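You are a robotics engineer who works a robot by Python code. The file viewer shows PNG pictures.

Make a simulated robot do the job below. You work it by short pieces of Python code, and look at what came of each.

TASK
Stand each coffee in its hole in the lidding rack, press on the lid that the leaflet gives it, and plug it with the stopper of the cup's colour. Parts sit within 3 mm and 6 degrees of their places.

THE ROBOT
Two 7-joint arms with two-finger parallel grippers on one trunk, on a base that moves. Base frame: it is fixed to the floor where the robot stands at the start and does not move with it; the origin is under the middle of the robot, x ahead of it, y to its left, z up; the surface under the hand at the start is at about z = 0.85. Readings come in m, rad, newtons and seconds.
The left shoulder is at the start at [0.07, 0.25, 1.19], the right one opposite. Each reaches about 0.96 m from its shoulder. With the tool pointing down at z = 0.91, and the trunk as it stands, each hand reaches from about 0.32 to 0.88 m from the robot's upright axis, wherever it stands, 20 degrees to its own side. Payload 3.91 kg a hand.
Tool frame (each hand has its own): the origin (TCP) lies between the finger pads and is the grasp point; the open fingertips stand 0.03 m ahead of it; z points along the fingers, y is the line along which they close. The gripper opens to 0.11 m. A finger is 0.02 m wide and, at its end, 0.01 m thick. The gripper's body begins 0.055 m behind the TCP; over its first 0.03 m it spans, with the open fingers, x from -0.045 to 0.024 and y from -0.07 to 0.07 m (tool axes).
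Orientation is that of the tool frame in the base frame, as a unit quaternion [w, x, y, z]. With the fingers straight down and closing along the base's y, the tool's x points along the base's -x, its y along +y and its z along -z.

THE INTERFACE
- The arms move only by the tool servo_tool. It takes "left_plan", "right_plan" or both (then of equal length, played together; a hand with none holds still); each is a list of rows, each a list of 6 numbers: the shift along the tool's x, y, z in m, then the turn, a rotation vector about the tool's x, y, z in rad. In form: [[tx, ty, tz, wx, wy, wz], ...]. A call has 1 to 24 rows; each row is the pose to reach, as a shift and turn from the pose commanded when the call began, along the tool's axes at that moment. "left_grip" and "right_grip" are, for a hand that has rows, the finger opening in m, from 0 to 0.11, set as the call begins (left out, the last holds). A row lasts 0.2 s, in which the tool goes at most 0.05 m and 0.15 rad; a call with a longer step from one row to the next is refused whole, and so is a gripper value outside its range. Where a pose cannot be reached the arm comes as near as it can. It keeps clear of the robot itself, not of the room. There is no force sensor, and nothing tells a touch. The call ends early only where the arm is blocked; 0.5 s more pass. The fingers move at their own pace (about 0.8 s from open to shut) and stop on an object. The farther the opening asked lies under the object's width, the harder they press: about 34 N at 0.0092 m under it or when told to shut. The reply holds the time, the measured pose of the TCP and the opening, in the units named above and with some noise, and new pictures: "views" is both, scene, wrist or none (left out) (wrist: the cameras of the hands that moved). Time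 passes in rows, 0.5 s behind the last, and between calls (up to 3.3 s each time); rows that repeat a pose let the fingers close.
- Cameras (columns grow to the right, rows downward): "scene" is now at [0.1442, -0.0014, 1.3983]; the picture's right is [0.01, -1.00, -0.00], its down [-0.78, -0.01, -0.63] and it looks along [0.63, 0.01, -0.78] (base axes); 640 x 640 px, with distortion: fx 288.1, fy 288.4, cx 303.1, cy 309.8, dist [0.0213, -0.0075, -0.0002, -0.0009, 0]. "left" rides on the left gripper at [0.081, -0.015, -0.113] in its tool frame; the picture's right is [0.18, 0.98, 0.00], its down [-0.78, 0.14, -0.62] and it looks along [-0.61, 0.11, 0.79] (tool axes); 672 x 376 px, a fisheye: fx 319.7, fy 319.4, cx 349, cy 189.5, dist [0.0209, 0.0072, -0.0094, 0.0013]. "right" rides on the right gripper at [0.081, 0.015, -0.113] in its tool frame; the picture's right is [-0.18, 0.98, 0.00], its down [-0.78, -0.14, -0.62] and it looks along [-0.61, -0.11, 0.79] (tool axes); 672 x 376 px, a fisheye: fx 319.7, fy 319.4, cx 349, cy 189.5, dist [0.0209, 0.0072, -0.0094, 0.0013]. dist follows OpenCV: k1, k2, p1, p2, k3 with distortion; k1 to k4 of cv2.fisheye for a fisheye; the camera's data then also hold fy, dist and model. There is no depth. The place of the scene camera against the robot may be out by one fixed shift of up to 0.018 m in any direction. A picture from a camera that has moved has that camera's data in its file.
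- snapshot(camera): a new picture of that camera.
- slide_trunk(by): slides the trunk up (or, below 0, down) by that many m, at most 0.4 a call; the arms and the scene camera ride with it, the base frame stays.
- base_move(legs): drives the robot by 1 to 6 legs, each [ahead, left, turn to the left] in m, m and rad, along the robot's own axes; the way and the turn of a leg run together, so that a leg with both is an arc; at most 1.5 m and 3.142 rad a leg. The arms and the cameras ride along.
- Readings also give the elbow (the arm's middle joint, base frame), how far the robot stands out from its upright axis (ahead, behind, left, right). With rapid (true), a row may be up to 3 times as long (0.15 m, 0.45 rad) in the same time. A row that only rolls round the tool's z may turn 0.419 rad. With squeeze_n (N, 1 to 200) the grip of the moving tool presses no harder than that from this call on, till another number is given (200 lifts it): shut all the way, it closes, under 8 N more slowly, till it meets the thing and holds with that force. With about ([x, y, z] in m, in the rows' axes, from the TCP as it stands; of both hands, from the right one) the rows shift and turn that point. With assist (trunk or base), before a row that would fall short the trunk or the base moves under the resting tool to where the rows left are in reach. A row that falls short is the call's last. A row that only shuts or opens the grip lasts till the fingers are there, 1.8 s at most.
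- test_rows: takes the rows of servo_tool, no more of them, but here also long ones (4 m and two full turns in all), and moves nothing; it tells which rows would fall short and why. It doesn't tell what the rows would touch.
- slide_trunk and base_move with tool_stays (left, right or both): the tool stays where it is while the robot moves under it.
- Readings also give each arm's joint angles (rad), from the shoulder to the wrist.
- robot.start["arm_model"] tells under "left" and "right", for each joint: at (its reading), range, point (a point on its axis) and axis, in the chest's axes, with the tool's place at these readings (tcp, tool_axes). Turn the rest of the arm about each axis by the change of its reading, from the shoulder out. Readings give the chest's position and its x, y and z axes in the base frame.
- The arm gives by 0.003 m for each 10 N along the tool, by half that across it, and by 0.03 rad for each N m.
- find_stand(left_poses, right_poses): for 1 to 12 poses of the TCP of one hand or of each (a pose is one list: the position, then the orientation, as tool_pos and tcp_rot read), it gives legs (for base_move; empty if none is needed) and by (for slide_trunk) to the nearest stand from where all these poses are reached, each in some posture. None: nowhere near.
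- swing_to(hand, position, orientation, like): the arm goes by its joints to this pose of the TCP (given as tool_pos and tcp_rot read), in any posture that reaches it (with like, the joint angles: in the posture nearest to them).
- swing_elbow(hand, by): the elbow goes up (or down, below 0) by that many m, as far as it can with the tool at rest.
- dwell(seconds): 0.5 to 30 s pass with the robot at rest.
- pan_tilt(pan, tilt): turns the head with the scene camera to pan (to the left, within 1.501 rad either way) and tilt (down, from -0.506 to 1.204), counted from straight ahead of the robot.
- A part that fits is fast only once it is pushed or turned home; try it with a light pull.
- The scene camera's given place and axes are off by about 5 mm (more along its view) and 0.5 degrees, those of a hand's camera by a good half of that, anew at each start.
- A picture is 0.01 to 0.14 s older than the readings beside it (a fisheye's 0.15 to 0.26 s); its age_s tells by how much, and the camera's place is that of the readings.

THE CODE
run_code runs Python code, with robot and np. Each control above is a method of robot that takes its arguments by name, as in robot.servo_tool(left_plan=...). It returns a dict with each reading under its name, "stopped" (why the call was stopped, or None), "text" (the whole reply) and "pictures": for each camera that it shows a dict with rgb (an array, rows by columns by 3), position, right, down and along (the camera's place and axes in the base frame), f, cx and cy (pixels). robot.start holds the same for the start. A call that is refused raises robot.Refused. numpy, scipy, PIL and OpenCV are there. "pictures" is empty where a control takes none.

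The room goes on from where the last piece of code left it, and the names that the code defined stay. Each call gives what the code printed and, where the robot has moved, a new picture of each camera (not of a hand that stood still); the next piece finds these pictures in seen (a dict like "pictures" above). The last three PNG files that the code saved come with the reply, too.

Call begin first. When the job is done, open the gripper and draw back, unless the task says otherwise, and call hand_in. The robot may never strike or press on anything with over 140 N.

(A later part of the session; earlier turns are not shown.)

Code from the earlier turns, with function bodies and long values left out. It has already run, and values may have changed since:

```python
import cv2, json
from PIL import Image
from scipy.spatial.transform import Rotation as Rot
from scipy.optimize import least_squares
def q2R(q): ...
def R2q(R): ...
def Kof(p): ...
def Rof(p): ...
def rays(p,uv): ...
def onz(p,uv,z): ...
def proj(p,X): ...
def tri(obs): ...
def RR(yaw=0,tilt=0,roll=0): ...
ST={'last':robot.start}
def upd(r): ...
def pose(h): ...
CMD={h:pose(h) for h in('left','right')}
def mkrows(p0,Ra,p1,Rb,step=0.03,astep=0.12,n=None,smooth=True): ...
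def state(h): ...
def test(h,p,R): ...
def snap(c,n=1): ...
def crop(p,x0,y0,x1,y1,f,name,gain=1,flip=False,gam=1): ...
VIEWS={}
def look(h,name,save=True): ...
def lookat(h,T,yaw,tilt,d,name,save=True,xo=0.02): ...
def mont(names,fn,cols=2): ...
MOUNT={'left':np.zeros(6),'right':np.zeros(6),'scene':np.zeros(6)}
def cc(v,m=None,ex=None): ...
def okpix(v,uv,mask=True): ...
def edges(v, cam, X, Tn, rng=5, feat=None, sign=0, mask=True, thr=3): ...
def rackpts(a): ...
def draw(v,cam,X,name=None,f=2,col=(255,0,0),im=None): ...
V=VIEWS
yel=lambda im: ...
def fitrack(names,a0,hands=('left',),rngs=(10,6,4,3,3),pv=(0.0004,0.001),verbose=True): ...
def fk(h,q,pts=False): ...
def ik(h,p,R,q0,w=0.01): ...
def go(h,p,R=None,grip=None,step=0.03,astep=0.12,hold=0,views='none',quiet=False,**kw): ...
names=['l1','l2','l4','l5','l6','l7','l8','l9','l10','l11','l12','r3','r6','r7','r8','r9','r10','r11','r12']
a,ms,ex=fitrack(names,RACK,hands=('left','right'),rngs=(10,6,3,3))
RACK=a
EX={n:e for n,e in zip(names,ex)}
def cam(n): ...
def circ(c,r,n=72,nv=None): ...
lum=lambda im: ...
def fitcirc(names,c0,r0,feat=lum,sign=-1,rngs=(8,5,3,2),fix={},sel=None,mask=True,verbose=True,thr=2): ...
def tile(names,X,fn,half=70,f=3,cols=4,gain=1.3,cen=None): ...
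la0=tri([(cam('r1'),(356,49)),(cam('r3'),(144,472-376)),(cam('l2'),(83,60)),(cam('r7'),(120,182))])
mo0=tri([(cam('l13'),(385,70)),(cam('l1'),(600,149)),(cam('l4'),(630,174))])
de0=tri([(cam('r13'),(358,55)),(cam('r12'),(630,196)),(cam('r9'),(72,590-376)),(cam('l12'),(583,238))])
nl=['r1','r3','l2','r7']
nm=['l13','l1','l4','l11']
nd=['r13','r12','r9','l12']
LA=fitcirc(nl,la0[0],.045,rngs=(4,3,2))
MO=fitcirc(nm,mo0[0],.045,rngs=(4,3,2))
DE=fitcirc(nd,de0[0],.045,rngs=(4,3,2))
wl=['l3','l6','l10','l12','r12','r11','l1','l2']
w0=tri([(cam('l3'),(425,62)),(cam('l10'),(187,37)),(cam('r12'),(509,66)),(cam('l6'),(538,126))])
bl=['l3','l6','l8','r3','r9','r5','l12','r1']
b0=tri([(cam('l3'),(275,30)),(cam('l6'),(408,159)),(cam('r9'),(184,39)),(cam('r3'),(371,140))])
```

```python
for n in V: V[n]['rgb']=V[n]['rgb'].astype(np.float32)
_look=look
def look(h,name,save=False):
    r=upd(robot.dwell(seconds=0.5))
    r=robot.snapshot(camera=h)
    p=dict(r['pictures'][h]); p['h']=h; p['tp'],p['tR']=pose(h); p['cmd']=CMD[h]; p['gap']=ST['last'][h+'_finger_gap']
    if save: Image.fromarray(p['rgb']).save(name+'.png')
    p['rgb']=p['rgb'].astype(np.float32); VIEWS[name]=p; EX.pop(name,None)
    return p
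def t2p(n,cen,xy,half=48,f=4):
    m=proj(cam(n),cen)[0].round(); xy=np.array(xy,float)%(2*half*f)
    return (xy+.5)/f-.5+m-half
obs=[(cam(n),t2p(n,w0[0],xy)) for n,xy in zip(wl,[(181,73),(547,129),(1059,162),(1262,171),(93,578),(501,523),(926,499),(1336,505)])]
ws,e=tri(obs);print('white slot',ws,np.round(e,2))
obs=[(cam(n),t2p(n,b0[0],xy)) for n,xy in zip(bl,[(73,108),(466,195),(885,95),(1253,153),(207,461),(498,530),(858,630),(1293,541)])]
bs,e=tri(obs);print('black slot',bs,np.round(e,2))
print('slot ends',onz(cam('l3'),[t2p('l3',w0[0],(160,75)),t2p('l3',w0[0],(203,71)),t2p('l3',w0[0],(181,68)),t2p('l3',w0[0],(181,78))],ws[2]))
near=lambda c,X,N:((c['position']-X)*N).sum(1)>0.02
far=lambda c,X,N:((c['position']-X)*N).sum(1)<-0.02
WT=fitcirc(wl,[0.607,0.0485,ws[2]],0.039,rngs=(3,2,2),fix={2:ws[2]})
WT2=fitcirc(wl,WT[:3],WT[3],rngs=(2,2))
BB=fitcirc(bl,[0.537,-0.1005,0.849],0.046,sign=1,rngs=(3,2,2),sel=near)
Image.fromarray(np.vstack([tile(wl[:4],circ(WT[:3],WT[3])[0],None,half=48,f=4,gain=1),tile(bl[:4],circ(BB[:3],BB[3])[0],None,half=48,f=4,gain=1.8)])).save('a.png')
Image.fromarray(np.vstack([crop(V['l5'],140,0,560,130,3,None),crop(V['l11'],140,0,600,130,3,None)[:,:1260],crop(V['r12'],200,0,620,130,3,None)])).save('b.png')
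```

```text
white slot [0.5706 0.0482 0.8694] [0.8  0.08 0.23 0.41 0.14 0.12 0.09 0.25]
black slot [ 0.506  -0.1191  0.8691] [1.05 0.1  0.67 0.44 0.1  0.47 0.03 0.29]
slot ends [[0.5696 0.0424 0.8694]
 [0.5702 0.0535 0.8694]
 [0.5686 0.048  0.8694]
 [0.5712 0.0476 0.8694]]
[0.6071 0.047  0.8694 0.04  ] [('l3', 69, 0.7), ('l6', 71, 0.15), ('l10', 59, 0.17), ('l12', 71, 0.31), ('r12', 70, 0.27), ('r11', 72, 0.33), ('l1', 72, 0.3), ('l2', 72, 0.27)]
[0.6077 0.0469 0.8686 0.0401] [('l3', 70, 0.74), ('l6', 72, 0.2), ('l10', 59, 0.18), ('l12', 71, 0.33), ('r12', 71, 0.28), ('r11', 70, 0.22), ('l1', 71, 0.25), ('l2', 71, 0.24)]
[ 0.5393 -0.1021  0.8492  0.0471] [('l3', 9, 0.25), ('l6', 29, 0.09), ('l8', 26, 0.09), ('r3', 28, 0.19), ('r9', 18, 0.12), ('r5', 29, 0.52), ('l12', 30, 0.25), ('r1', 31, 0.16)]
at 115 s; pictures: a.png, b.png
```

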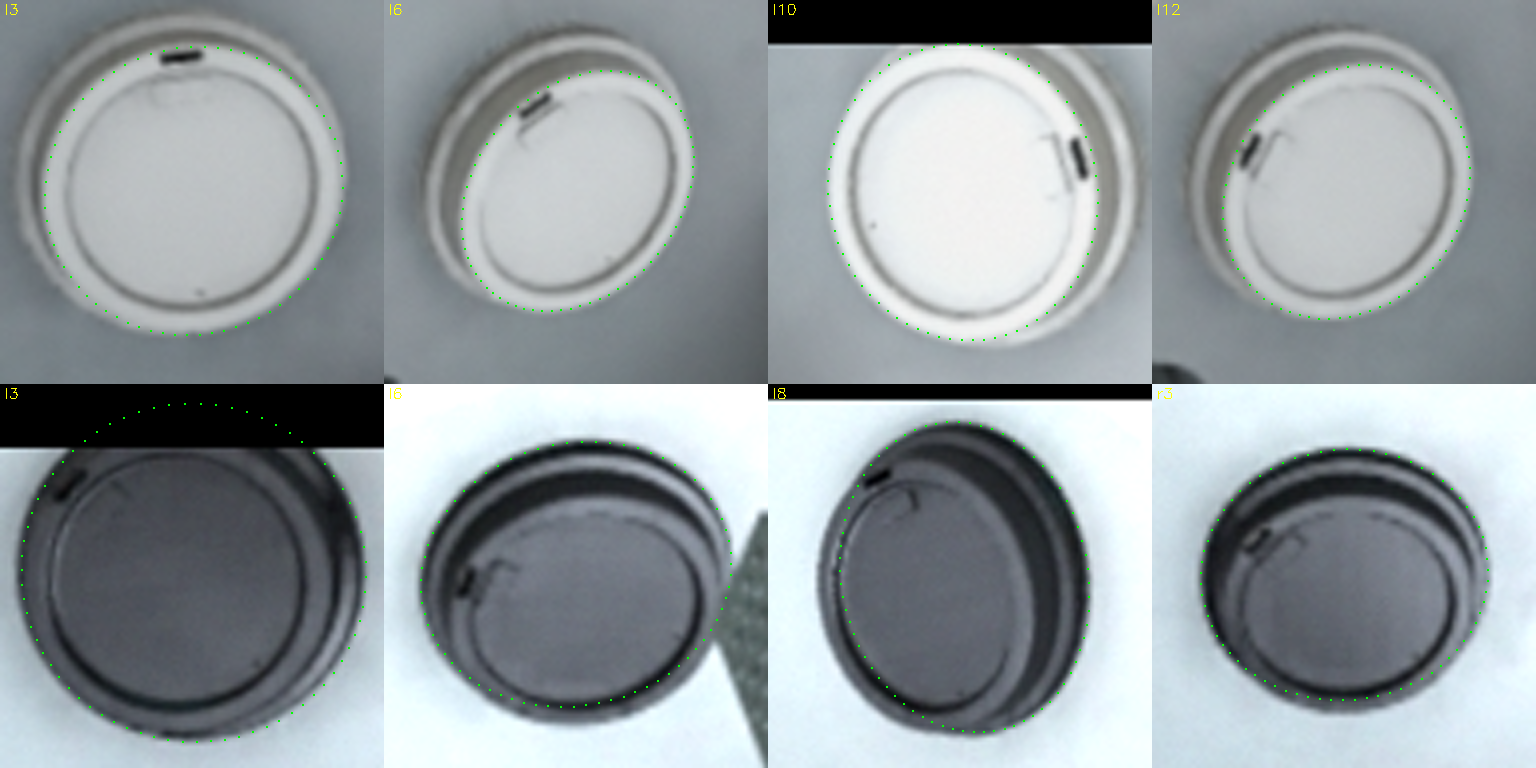

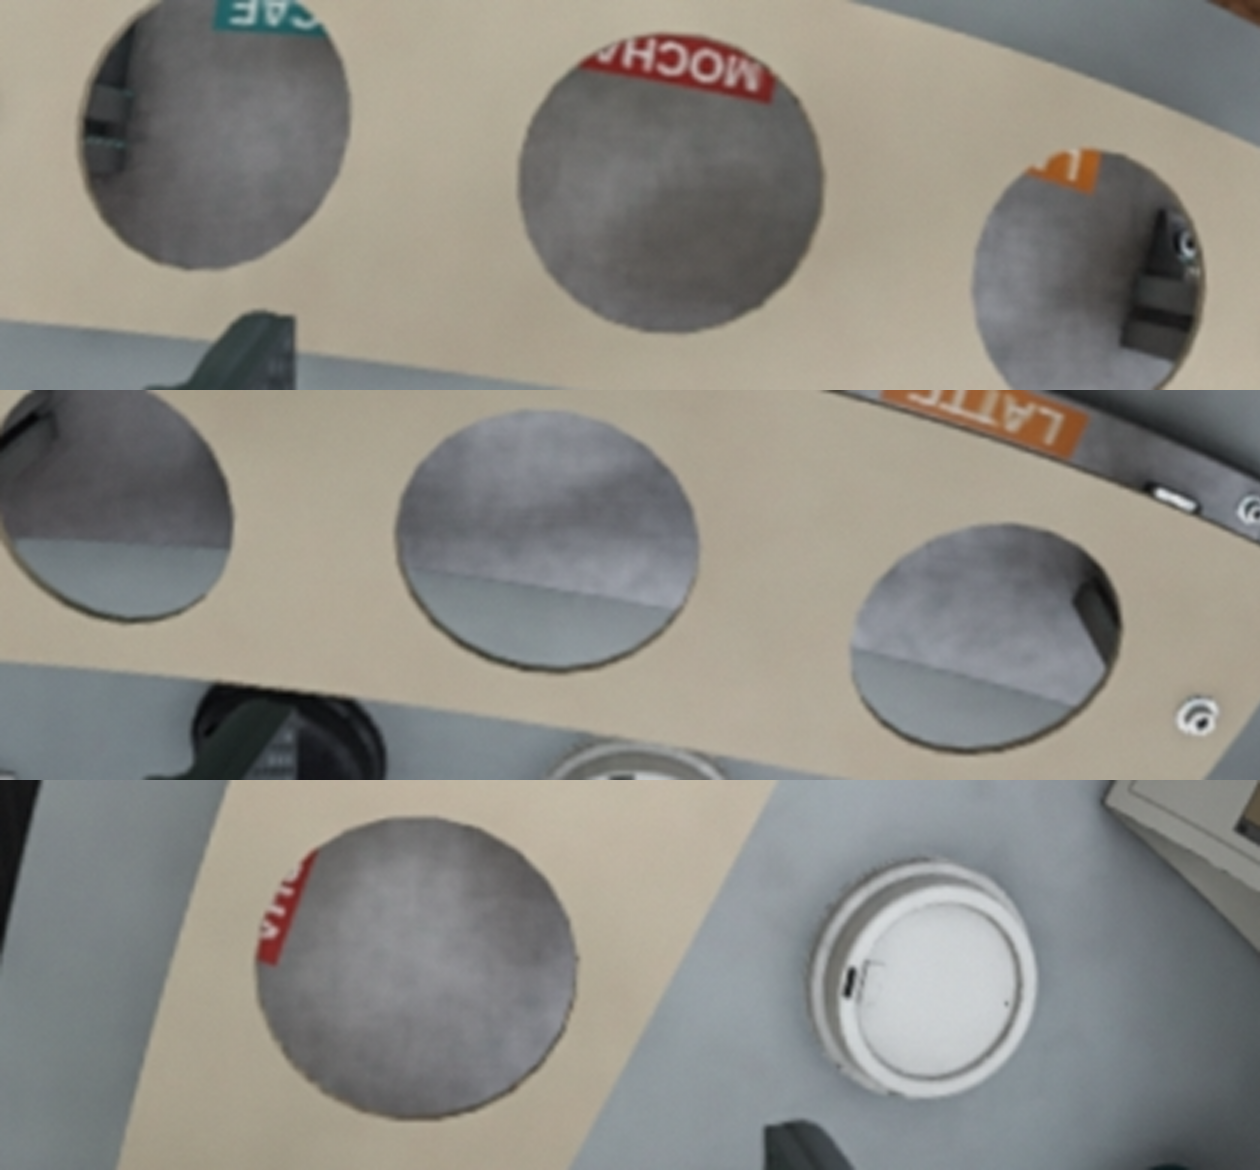

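```python
c3=lambda xy,o:(np.array(xy)+.5)/3-.5+o
print(tri([(cam('l5'),c3((1093,194),(140,0))),(cam('l11'),c3((1073,69),(140,0)))]))
print(tri([(cam('l5'),c3((771,103),(140,0))),(cam('l10'),(405,58))]))
print(tri([(cam('r12'),c3((277,185),(200,0))),(cam('l7'),(212,70))]))
yaw=RACK[3]; FW=np.array([np.cos(yaw),np.sin(yaw),0]); LF=np.array([-np.sin(yaw),np.cos(yaw),0]); YAW=np.degrees(yaw)
HOLE={n:RACK[:3]+k*RACK[4]*LF for n,k in(('latte',1),('mocha',0),('decaf',-1))};print(HOLE)
go('right',[0.50,-0.35,1.06],RR(-23,0),quiet=True)
go('right',[LA[0],LA[1],1.04],RR(YAW+45,0))
look('right','r16')
x=fitcirc(['r16'],LA[:3],LA[3],fix={2:LA[2]},rngs=(4,3,2))
draw(V['r16'],cam('r16'),circ(x[:3],x[3])[0],'a.png');
```

```text
(array([0.4542, 0.2317, 0.8592]), [0.3286556383072624, 0.3710460870213447])
(array([0.418 , 0.0649, 1.0667]), [8.359625447834567, 9.168375379278825])
(array([0.3768, 0.0505, 0.8683]), [1.2493280451641144, 1.2050455856517812])
{'latte': array([0.4761, 0.1824, 0.9382]), 'mocha': array([0.426 , 0.0648, 0.9382]), 'decaf': array([ 0.3759, -0.0528,  0.9382])}
right t 117.9 pos [ 0.351  -0.2729  1.0407] z [ 0.  0. -1.] yaw 22.01 gap 0.1098 q [1.965, 1.216, -1.852, 2.506, 1.719, -1.517, 0.881] elb [0.2162, -0.6203, 1.2496] stop None
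[ 0.3534 -0.2707  0.9625  0.0442] [('r16', 72, 0.2)]
at 118 s; pictures: scene, right, a.png
```

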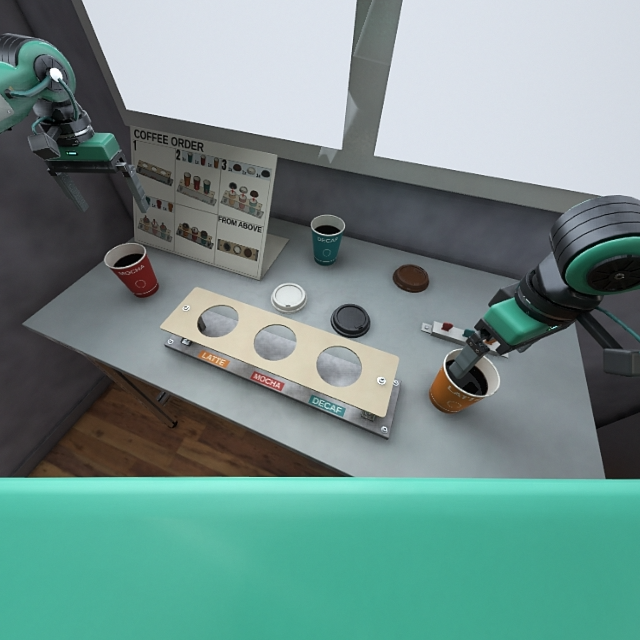

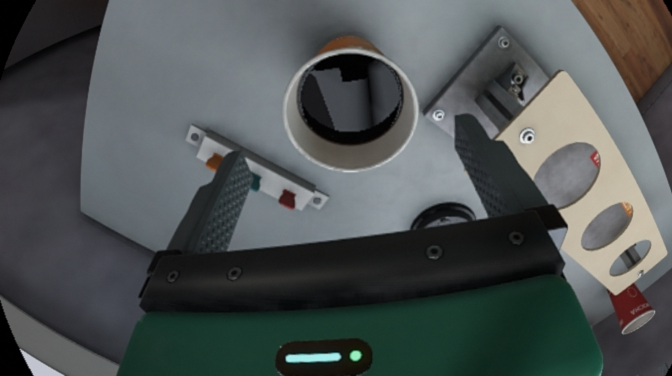

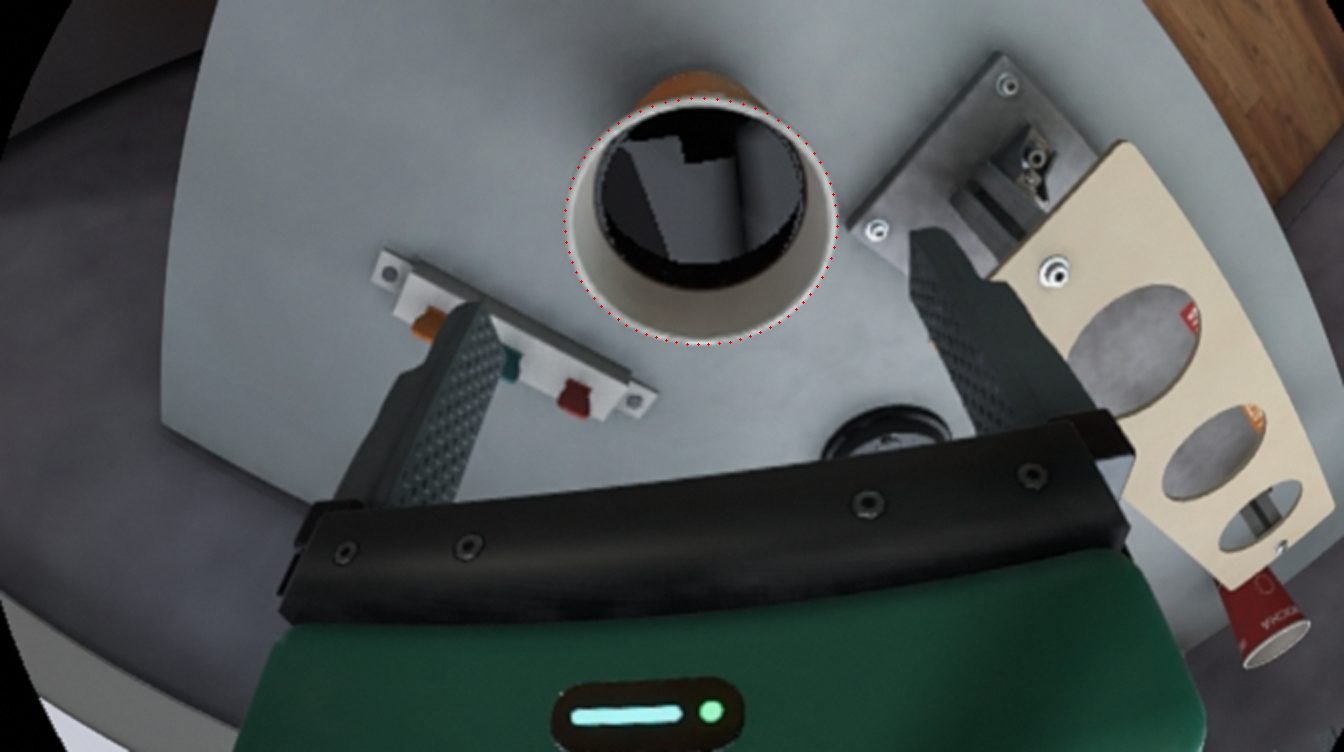

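```python
LA=np.array([0.353,-0.2707,0.9625,0.0443])
NOM={}
for h in('left','right'):
    vs=[v for v in V.values() if v['h']==h]
    NOM[h]=(np.mean([v['tR'].T@(v['position']-v['tp']) for v in vs],0),Rot.from_matrix([v['tR'].T@Rof(v) for v in vs]).mean().as_matrix())
    print(h,NOM[h][0],np.std([v['tR'].T@(v['position']-v['tp']) for v in vs],0))
def ctool(v):
    t,Rm=NOM[v['h']]; U,_,Vt=np.linalg.svd(Rof(v)); R=U@Vt@Rm.T
    return v['position']-R@t,R
for n,v in V.items():
    p,R=ctool(v); print(n,((p-v['cmd'][0])*1000).round(1),((v['tp']-v['cmd'][0])*1000).round(1),np.degrees(Rot.from_matrix(R@v['cmd'][1].T).as_rotvec()).round(2), (EX[n][:3]*1000).round(1) if n in EX else '')
def gs(h,p,R=None,v=0.10,w=0.35,grip=None,hold=0,quiet=False,nmin=2,views='none',**kw):
    # smooth move; v mean speed m/s, w mean rad/s
    p=np.array(p,float); p0,Ra=CMD[h]
    if R is None: R=Ra
    dp=Ra.T@(p-p0); wv=Rot.from_matrix(Ra.T@R).as_rotvec()
    n=int(np.ceil(max(np.linalg.norm(dp)/v/0.2,np.linalg.norm(wv)/w/0.2,nmin)))
    if n+hold>24:
        gs(h,(p0+p)/2,Ra@Rot.from_rotvec(wv/2).as_matrix(),v,w,grip,0,True,nmin,**kw)
        return gs(h,p,R,v,w,grip,hold,quiet,nmin,views,**kw)
    t=np.arange(1,n+1)/n; sm=(1-np.cos(np.pi*t))/2
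    rows=[list(np.r_[dp,wv]*k) for k in sm]; rows+=[rows[-1]]*hold
    a={h+'_plan':rows,'views':views}
    if grip is not None: a[h+'_grip']=grip
    a.update(kw); r=upd(robot.servo_tool(**a)); CMD[h]=(p,R)
    if r['stopped'] or 'short' in r['text']:
        print('STOPPED',r['text']); CMD[h]=pose(h); raise RuntimeError('stopped')
    if not quiet: state(h)
    return r
def grip(h,g,n=None,rows=1):
    a={h+'_plan':[[0]*6]*rows,h+'_grip':g,'views':'none'}
    if n is not None: a['squeeze_n']=n
    r=upd(robot.servo_tool(**a)); state(h); return r
test('right',[LA[0],LA[1],0.972],RR(22,0));
```

```text
left [ 0.0809 -0.0149 -0.1118] [0.0007 0.0007 0.0008]
right [ 0.0812  0.0137 -0.1126] [0.001  0.0009 0.0008]
l1 [-0.3  0.8  2.3] [-0.6 -0.1  1.5] [ 0.04 -0.03  0.11] [ 0.1 -0.9 -0.3]
l2 [-0.1 -0.5 -3.3] [-0.8 -1.7 -2.3] [-0.07 -0.12  0.08] [-0.7 -0.1  0.8]
l3 [-2.2 -0.5  1.3] [-2.   0.   1.7] [-0.08  0.03  0.12] 
l4 [-2.9  3.2  3.5] [-3.1  2.3  1.6] [-0.22 -0.15  0.19] [-0.2  0.1 -0.9]
l5 [-0.2  4.6  2.2] [0.7 4.1 3. ] [-0.18 -0.2   0.04] [ 0.1 -0.3  0.3]
l6 [-0.2  1.4 -0.3] [ 0.   2.6 -1.1] [-0.18  0.07  0.04] [ 0.3 -0.1 -0.2]
l7 [1.4 0.7 2.9] [1.7 1.5 2.4] [-0.1  -0.15 -0.11] [-0.1  0.3 -0.2]
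l8 [-1.   0.1 -0.7] [-0.2  1.1 -0.6] [-0.27 -0.14 -0.14] [-0.   0.3  0.2]
l9 [-3.1 -0.3 -0. ] [-3.   0.4  0.6] [ 0.04 -0.15 -0.22] [-0.1  0.2  0.1]
l10 [-1.8  0.7 -1.3] [-1.5 -0.7 -0.5] [-0.01  0.23 -0.28] [ 0.1 -0.8  0.2]
l11 [-4.   0.5  0.4] [-2.5  0.7  0.9] [-0.08 -0.17  0.15] [ 1.3 -0.1  0.1]
l12 [-2.  -0.1  0.3] [-1.7  0.2  0.2] [-0.12 -0.05  0.24] [ 0.4 -0.  -0.2]
l13 [ 0.5 -0.6  1. ] [-0.3 -1.2  1.2] [ 0.18 -0.14 -0.1 ] 
r1 [-1.3 -0.2  1.2] [-0.2  1.2  2.1] [ 0.22 -0.02  0.17] 
r2 [-0.8  1.5  2.2] [-0.   0.4  0.7] [0.18 0.07 0.13] 
r3 [ -1.  -77.1  16.9] [ -0.7 -77.   17. ] [ 0.03 -0.02 12.43] [ 0.  -0.3  1. ]
r4 [ -25.3 -101.2   43.7] [ -24.3 -101.3   43.2] [  1.04 -11.49 -27.69] 
r5 [   9.2 -104.1   38.3] [   8.5 -105.3   38.4] [ -0.03  -0.73 -71.14] 
r6 [  -0.7 -148.    37.6] [   0.8 -148.2   36.9] [ -3.3   12.79 -34.1 ] [ 0.6 -0.4 -0.2]
r7 [-0.5 -0.2  1.4] [-1.   0.7  1.3] [-0.2  -0.1  -0.07] [-0.2  0.8 -0.1]
r8 [0.1 0.1 0.6] [0.8 0.5 0.1] [-0.29 -0.09  0.12] [ 0.1  0.5 -0. ]
r9 [-1.3 -0.2  1. ] [ 0.1 -0.6 -0.1] [-0.04  0.25 -0.06] [-0.   0.1 -0.5]
r10 [ 0.1 -1.7 -0.5] [-0.5 -0.3 -1.4] [-0.14  0.29  0.23] [-0.5  0.9 -0.2]
r11 [ 1.1  1.3 -1.9] [-0.4  1.4 -1.3] [0.12 0.02 0.09] [-0.  -0.2  0.1]
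r12 [ 1.2 -2.4  0.4] [ 0.5 -0.2  1.7] [-0.08 -0.01  0.05] [-0.5  0.2  0.2]
r13 [-1.4 -0.8  0.1] [-1.9 -1.5 -0.4] [ 0.03  0.2  -0.18] 
r14 [-1.5 -1.1 -1.6] [-0.3 -0.1 -0.5] [ 0.   -0.12  0.09] 
r15 [-0.1  1.   0.1] [-0.3  1.7  1.1] [ 0.06 -0.09  0.06] 
r16 [-2.  -1.6  0.2] [-1.2 -2.3  0.8] [-0.01  0.03  0.01] 
every row is in reach
at 118 s; pictures: scene
```

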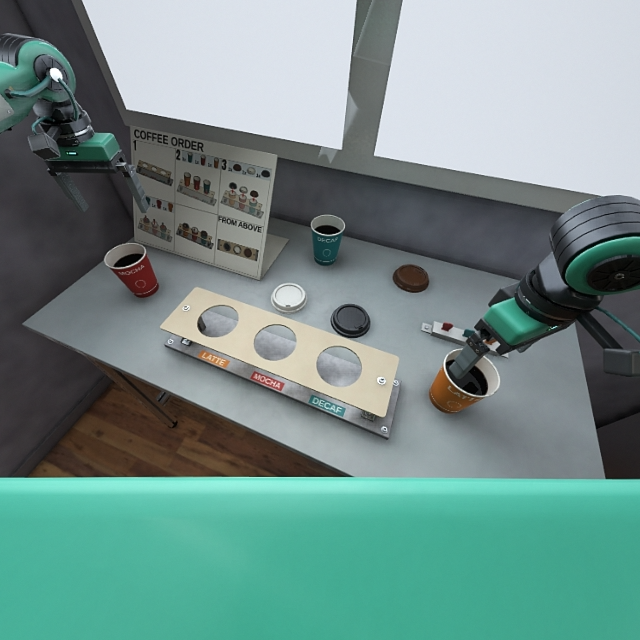

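```python
def est(h,name='_t'):
    v=look(h,name); p,R=ctool(v)
    return 0.7*p+0.3*v['tp'],R
def settle(h,p,R=None,tol=0.0008,it=3,name='_t',quiet=False):
    p=np.array(p,float)
    for i in range(it+1):
        q,Q=est(h,name); e=p-q
        if np.linalg.norm(e)<tol or i==it: break
        Rn=CMD[h][1] if R is None else R@Q.T@CMD[h][1]
        gs(h,CMD[h][0]+e,Rn,quiet=True)
    if not quiet: print('settled',h,q,'err mm',(e*1000).round(1),'rot',None if R is None else np.degrees(Rot.from_matrix(Q@R.T).as_rotvec()).round(2),'gap',ST['last'][h+'_finger_gap'])
    return q,Q
Rg=RR(22,0)
gs('right',[LA[0],LA[1],1.005],Rg)
settle('right',[LA[0],LA[1],1.005],Rg)
gs('right',CMD['right'][0]+[0,0,-0.033],v=0.05)
settle('right',[LA[0],LA[1],0.972],Rg,name='r17')
draw(V['r17'],cam('r17'),circ(LA[:3],LA[3])[0],'a.png');
```

```text
right t 119.3 pos [ 0.3518 -0.2723  1.0042] z [-0.0004  0.002  -1.    ] yaw 21.9 gap 0.1098 q [1.878, 1.213, -1.897, 2.51, 1.6, -1.461, 0.897] elb [0.224, -0.6186, 1.2371] stop None
settled right [ 0.3543 -0.2707  1.0058] err mm [-1.3 -0.  -0.8] rot [ 0.07 -0.04 -0.12] gap 0.1098
right t 125.3 pos [ 0.3539 -0.2726  0.9723] z [-0.002  -0.0004 -1.    ] yaw 22.37 gap 0.1098 q [1.829, 1.201, -1.969, 2.501, 1.499, -1.403, 0.897] elb [0.2295, -0.6174, 1.2256] stop None
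settled right [ 0.3525 -0.2707  0.973 ] err mm [ 0.5  0.  -1. ] rot [ 0.03 -0.26 -0.12] gap 0.1098
at 129 s; pictures: scene, right, a.png
```

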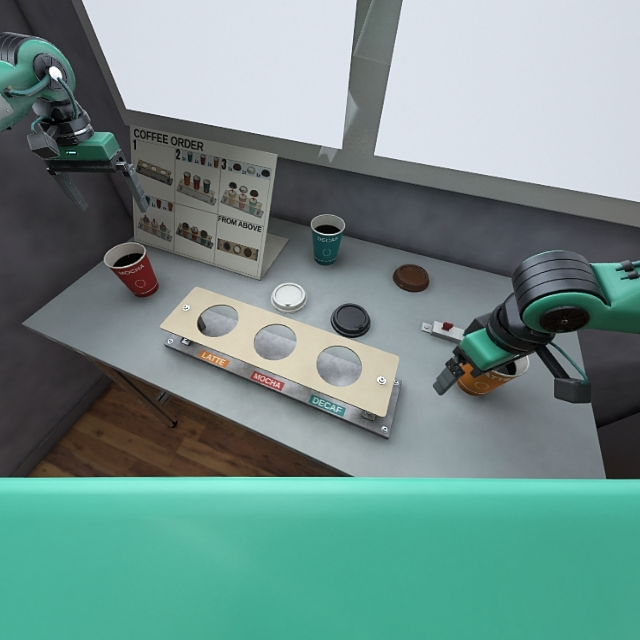

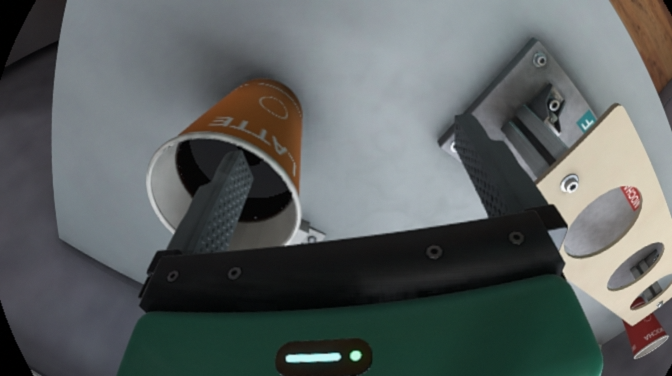

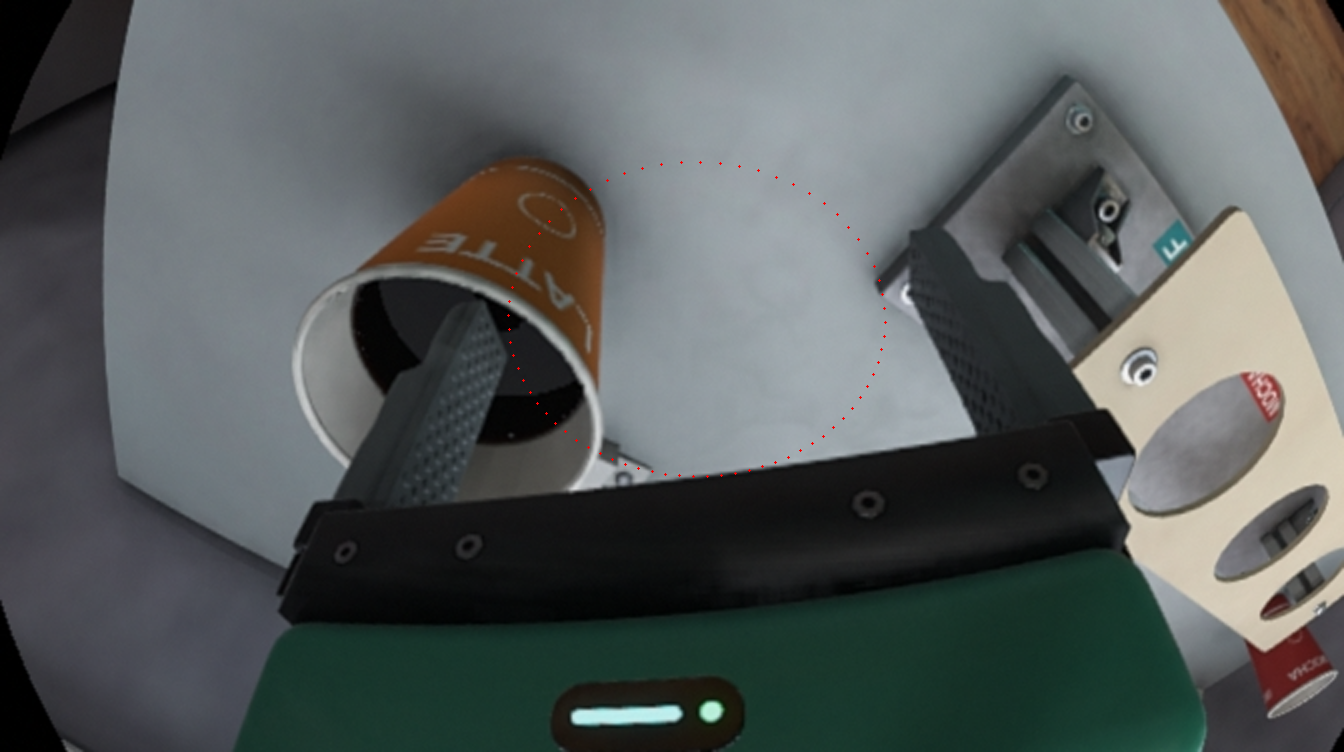

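```python
im1=draw(V['_t'],cam('_t'),circ(LA[:3],LA[3])[0],'a.png')
c=onz(cam('r17'),[(147,183),(190,131),(301,215),(260,150),(165,226)],LA[2]);print(c)
A=np.c_[2*c[:,:2],np.ones(len(c))];k=np.linalg.lstsq(A,(c[:,:2]**2).sum(1),rcond=None)[0];print(k[:2],np.sqrt(k[2]+k[0]**2+k[1]**2))
x=fitcirc(['r17'],[k[0],k[1],LA[2]],LA[3],fix={3:LA[3]},rngs=(5,3,2))
x2=fitcirc(['_t'],[k[0],k[1],LA[2]],LA[3],fix={3:LA[3]},rngs=(5,3,2))
draw(V['r17'],cam('r17'),circ(x[:3],x[3])[0],'b.png')
p=snap('scene');crop(p,400,290,600,450,6,'c.png',1.2);
```

```text
[[ 0.3801 -0.3772  0.9625]
 [ 0.3437 -0.3465  0.9625]
 [ 0.3845 -0.2895  0.9625]
 [ 0.3485 -0.3122  0.9625]
 [ 0.4124 -0.372   0.9625]]
[ 0.3875 -0.334 ] 0.04482252404462714
[ 0.3876 -0.3338  0.9632  0.0443] [('r17', 47, 0.29)]
[ 0.3885 -0.3334  0.9619  0.0443] [('_t', 60, 0.31)]
at 129 s; pictures: a.png, b.png, c.png
```

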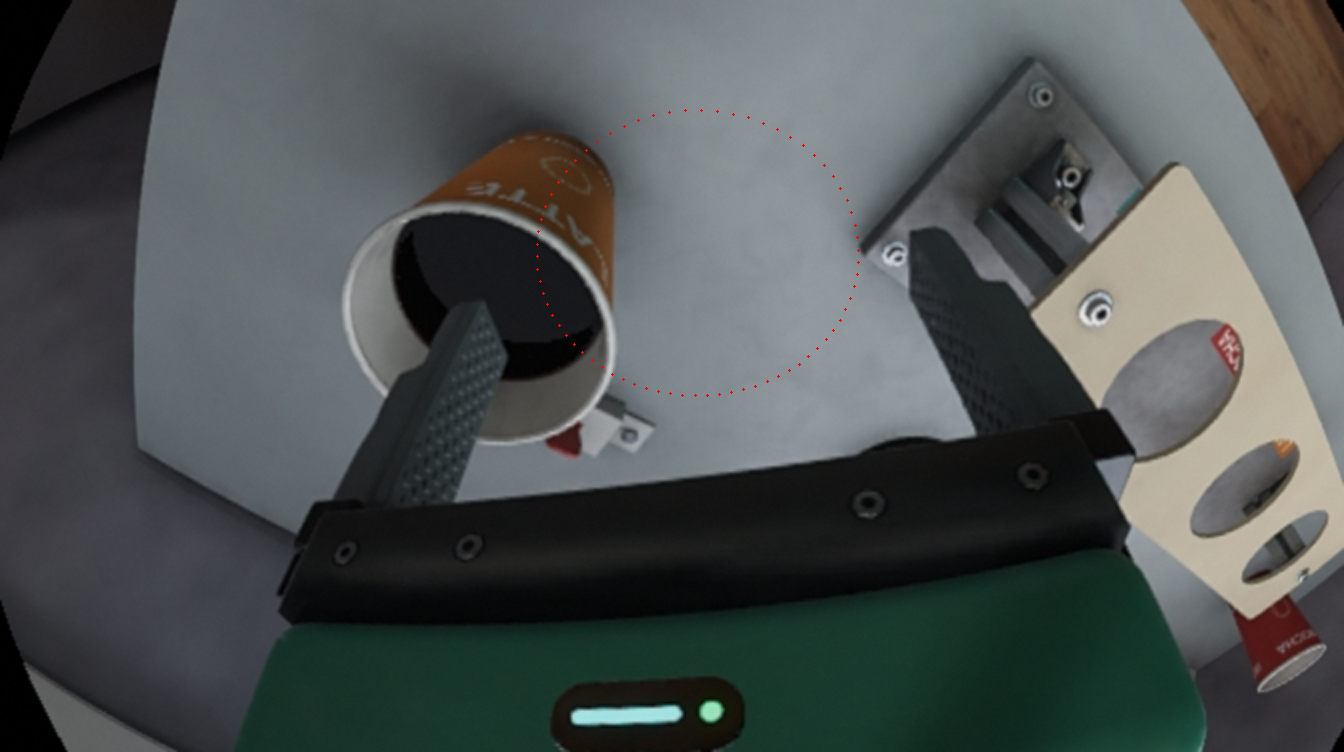

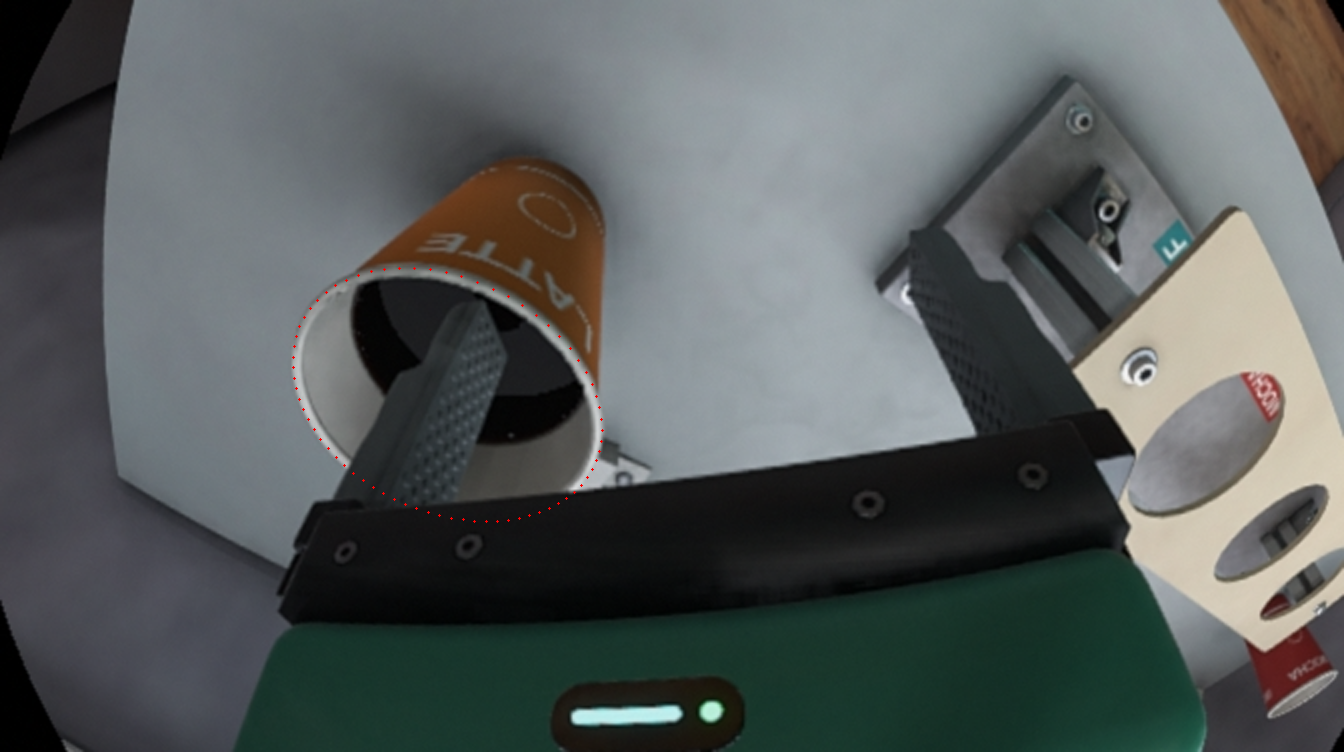

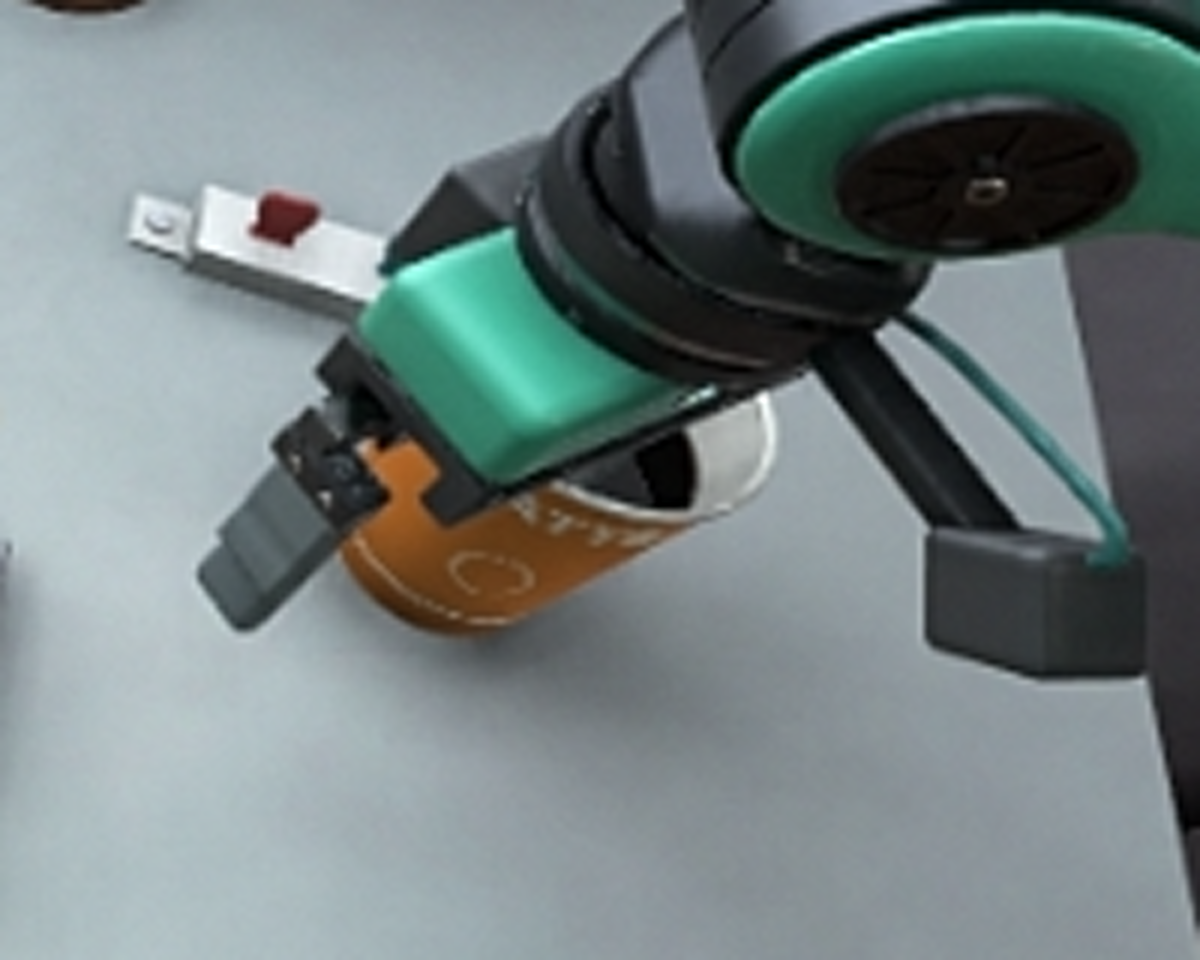

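```python
LA=np.array([0.388,-0.3336,0.9625,0.0443])
gs('right',CMD['right'][0]+[0,0,0.05],v=0.05)
gs('right',[LA[0],LA[1],1.01],Rg)
settle('right',[LA[0],LA[1],1.005],Rg,it=1,name='r18')
x=fitcirc(['r18'],LA[:3],LA[3],fix={2:LA[2]},rngs=(5,3,2))
draw(V['r18'],cam('r18'),circ(x[:3],x[3])[0],'a.png');
```

```text
right t 131.0 pos [ 0.3522 -0.2715  1.0217] z [ 0.0039  0.0008 -1.    ] yaw 21.9 gap 0.1098 q [1.918, 1.215, -1.871, 2.508, 1.655, -1.489, 0.888] elb [0.2205, -0.6197, 1.2409] stop None
right t 132.2 pos [ 0.3888 -0.3342  1.0092] z [ 0.0016  0.0023 -1.    ] yaw 21.9 gap 0.1098 q [1.881, 1.354, -1.878, 2.379, 1.613, -1.515, 0.63] elb [0.1696, -0.6343, 1.2181] stop None
settled right [ 0.3876 -0.3332  1.0049] err mm [ 0.4 -0.4  0.1] rot [-0.35 -0.04 -0.07] gap 0.1098
[ 0.388  -0.3324  0.9625  0.0444] [('r18', 64, 0.31)]
at 134 s; pictures: scene, right, a.png
```

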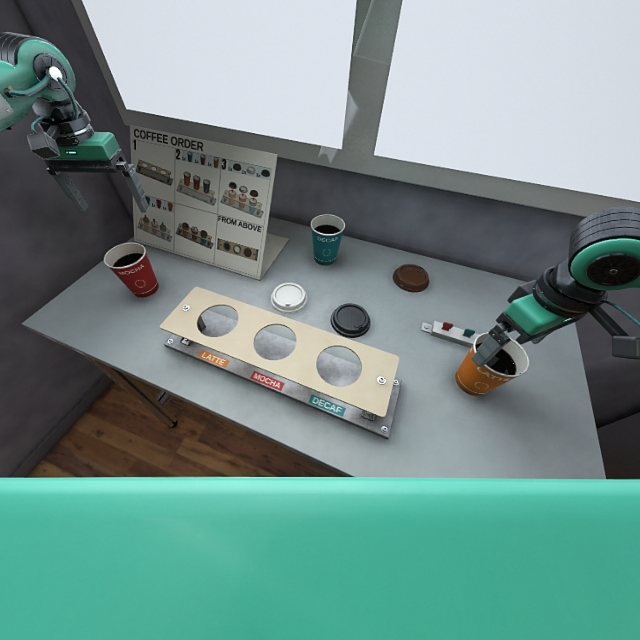

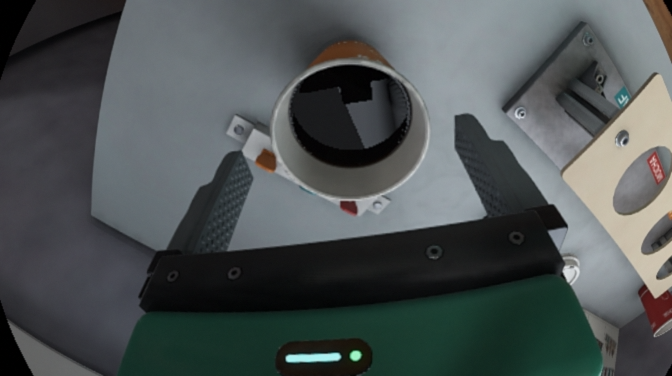

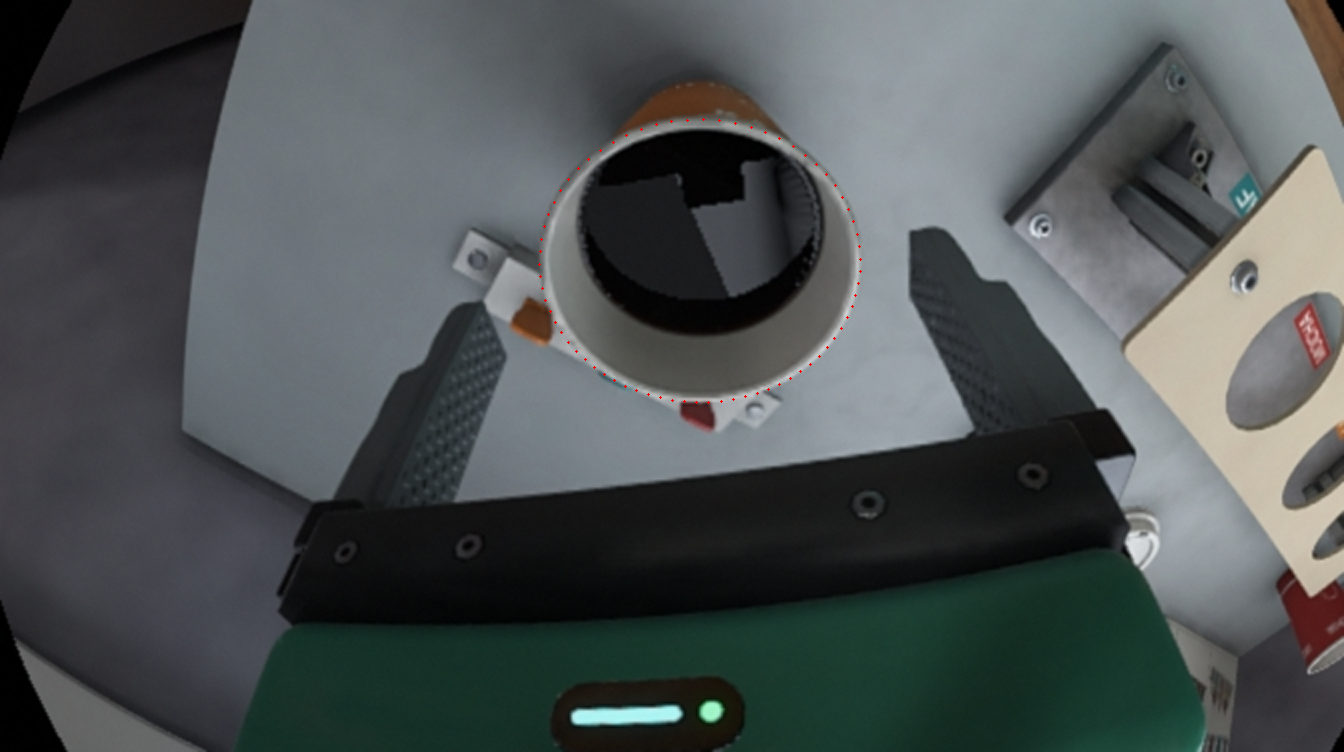

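```python
LA[:2]=[0.388,-0.333]
gs('right',CMD['right'][0]+[0,0,-0.033],v=0.05)
settle('right',[LA[0],LA[1],0.972],Rg,it=1,tol=0.0012,name='r19')
x=fitcirc(['r19'],LA[:3],LA[3],fix={2:LA[2]},rngs=(5,3,2))
def intool(n,X):
    p,R=ctool(V[n]); return R.T@(np.array(X)-p)
print(intool('r19',x[:3]))
draw(V['r19'],cam('r19'),circ(x[:3],x[3])[0],'a.png');
```

```text
right t 135.0 pos [ 0.3896 -0.334   0.972 ] z [-0.0008 -0.0063 -1.    ] yaw 22.01 gap 0.1098 q [1.876, 1.337, -1.99, 2.372, 1.527, -1.442, 0.641] elb [0.1774, -0.6337, 1.2132] stop None
settled right [ 0.3871 -0.3325  0.9712] err mm [ 0.9 -0.5  0.8] rot [ 0.22 -0.05  0.01] gap 0.1098
[ 0.3886 -0.3331  0.9625  0.0439] [('r19', 52, 0.43)]
[-0.0008 -0.001   0.0082]
at 137 s; pictures: scene, right, a.png
```

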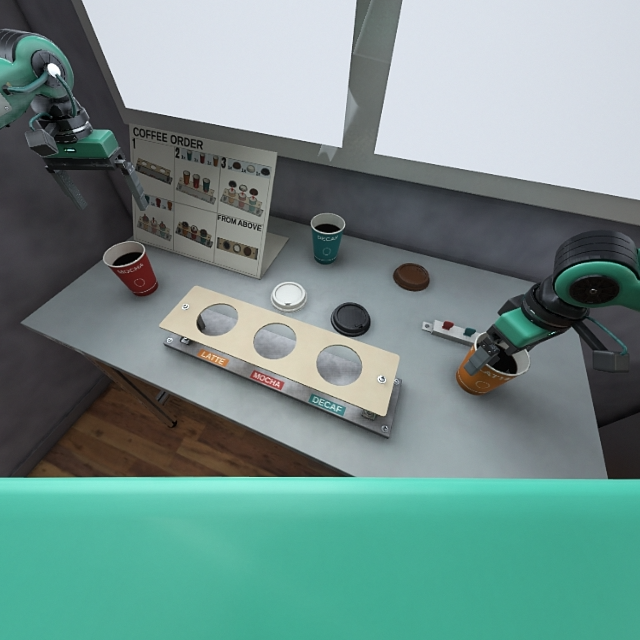

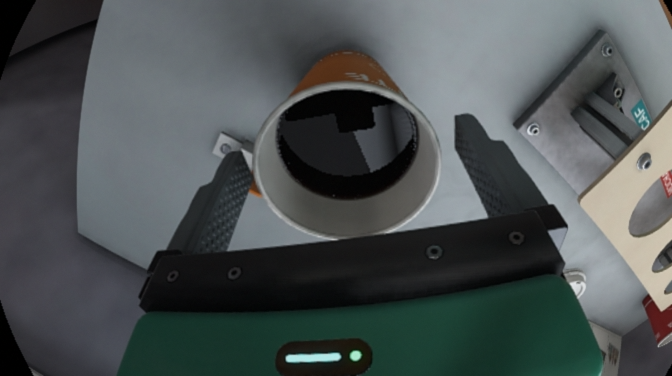

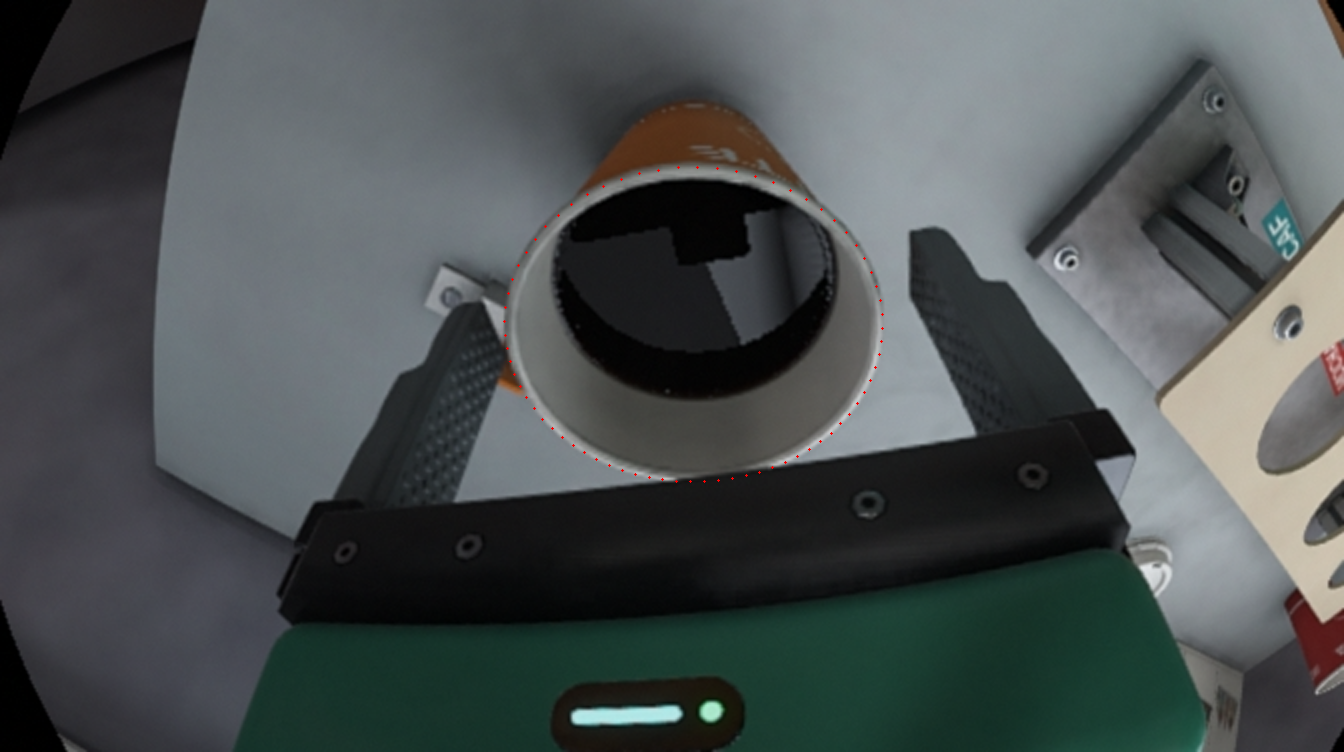

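```python
grip('right',0.096,11)
grip('right',0.0,11)
look('right','r20')
x=fitcirc(['r20'],LA[:3],LA[3],fix={3:0.0441},rngs=(5,3,2));print(intool('r20',x[:3]))
gs('right',CMD['right'][0]+[0,0,0.015],v=0.025)
look('right','r21')
x=fitcirc(['r21'],LA[:3]+[0,0,0.015],LA[3],fix={3:0.0441},rngs=(5,3,2));print(intool('r21',x[:3]),ctool(V['r21'])[0])
draw(V['r21'],cam('r21'),circ(x[:3],x[3])[0],'a.png');
```

```text
right t 137.7 pos [ 0.3866 -0.3321  0.9719] z [-0.0023  0.0016 -1.    ] yaw 22.01 gap 0.098 q [1.873, 1.346, -1.988, 2.377, 1.531, -1.436, 0.637] elb [0.1745, -0.6375, 1.2143] stop None
right t 139.2 pos [ 0.3863 -0.3344  0.9718] z [-0.0011  0.0059 -1.    ] yaw 21.9 gap 0.0845 q [1.873, 1.349, -1.984, 2.377, 1.534, -1.436, 0.634] elb [0.1731, -0.6356, 1.2158] stop None
[ 0.391  -0.3317  0.9569  0.0441] [('r20', 31, 0.72)]
[-0.0046  0.0001  0.0142]
right t 140.8 pos [ 0.3882 -0.3329  0.9868] z [-0.0011  0.0059 -1.    ] yaw 21.9 gap 0.0811 q [1.894, 1.347, -1.955, 2.377, 1.571, -1.466, 0.634] elb [0.1708, -0.6363, 1.2165] stop None
[ 0.3904 -0.3333  0.9751  0.0441] [('r21', 29, 0.84)]
[-0.0023 -0.0007  0.0117] [ 0.388  -0.3336  0.9868]
at 141 s; pictures: scene, right, a.png
```

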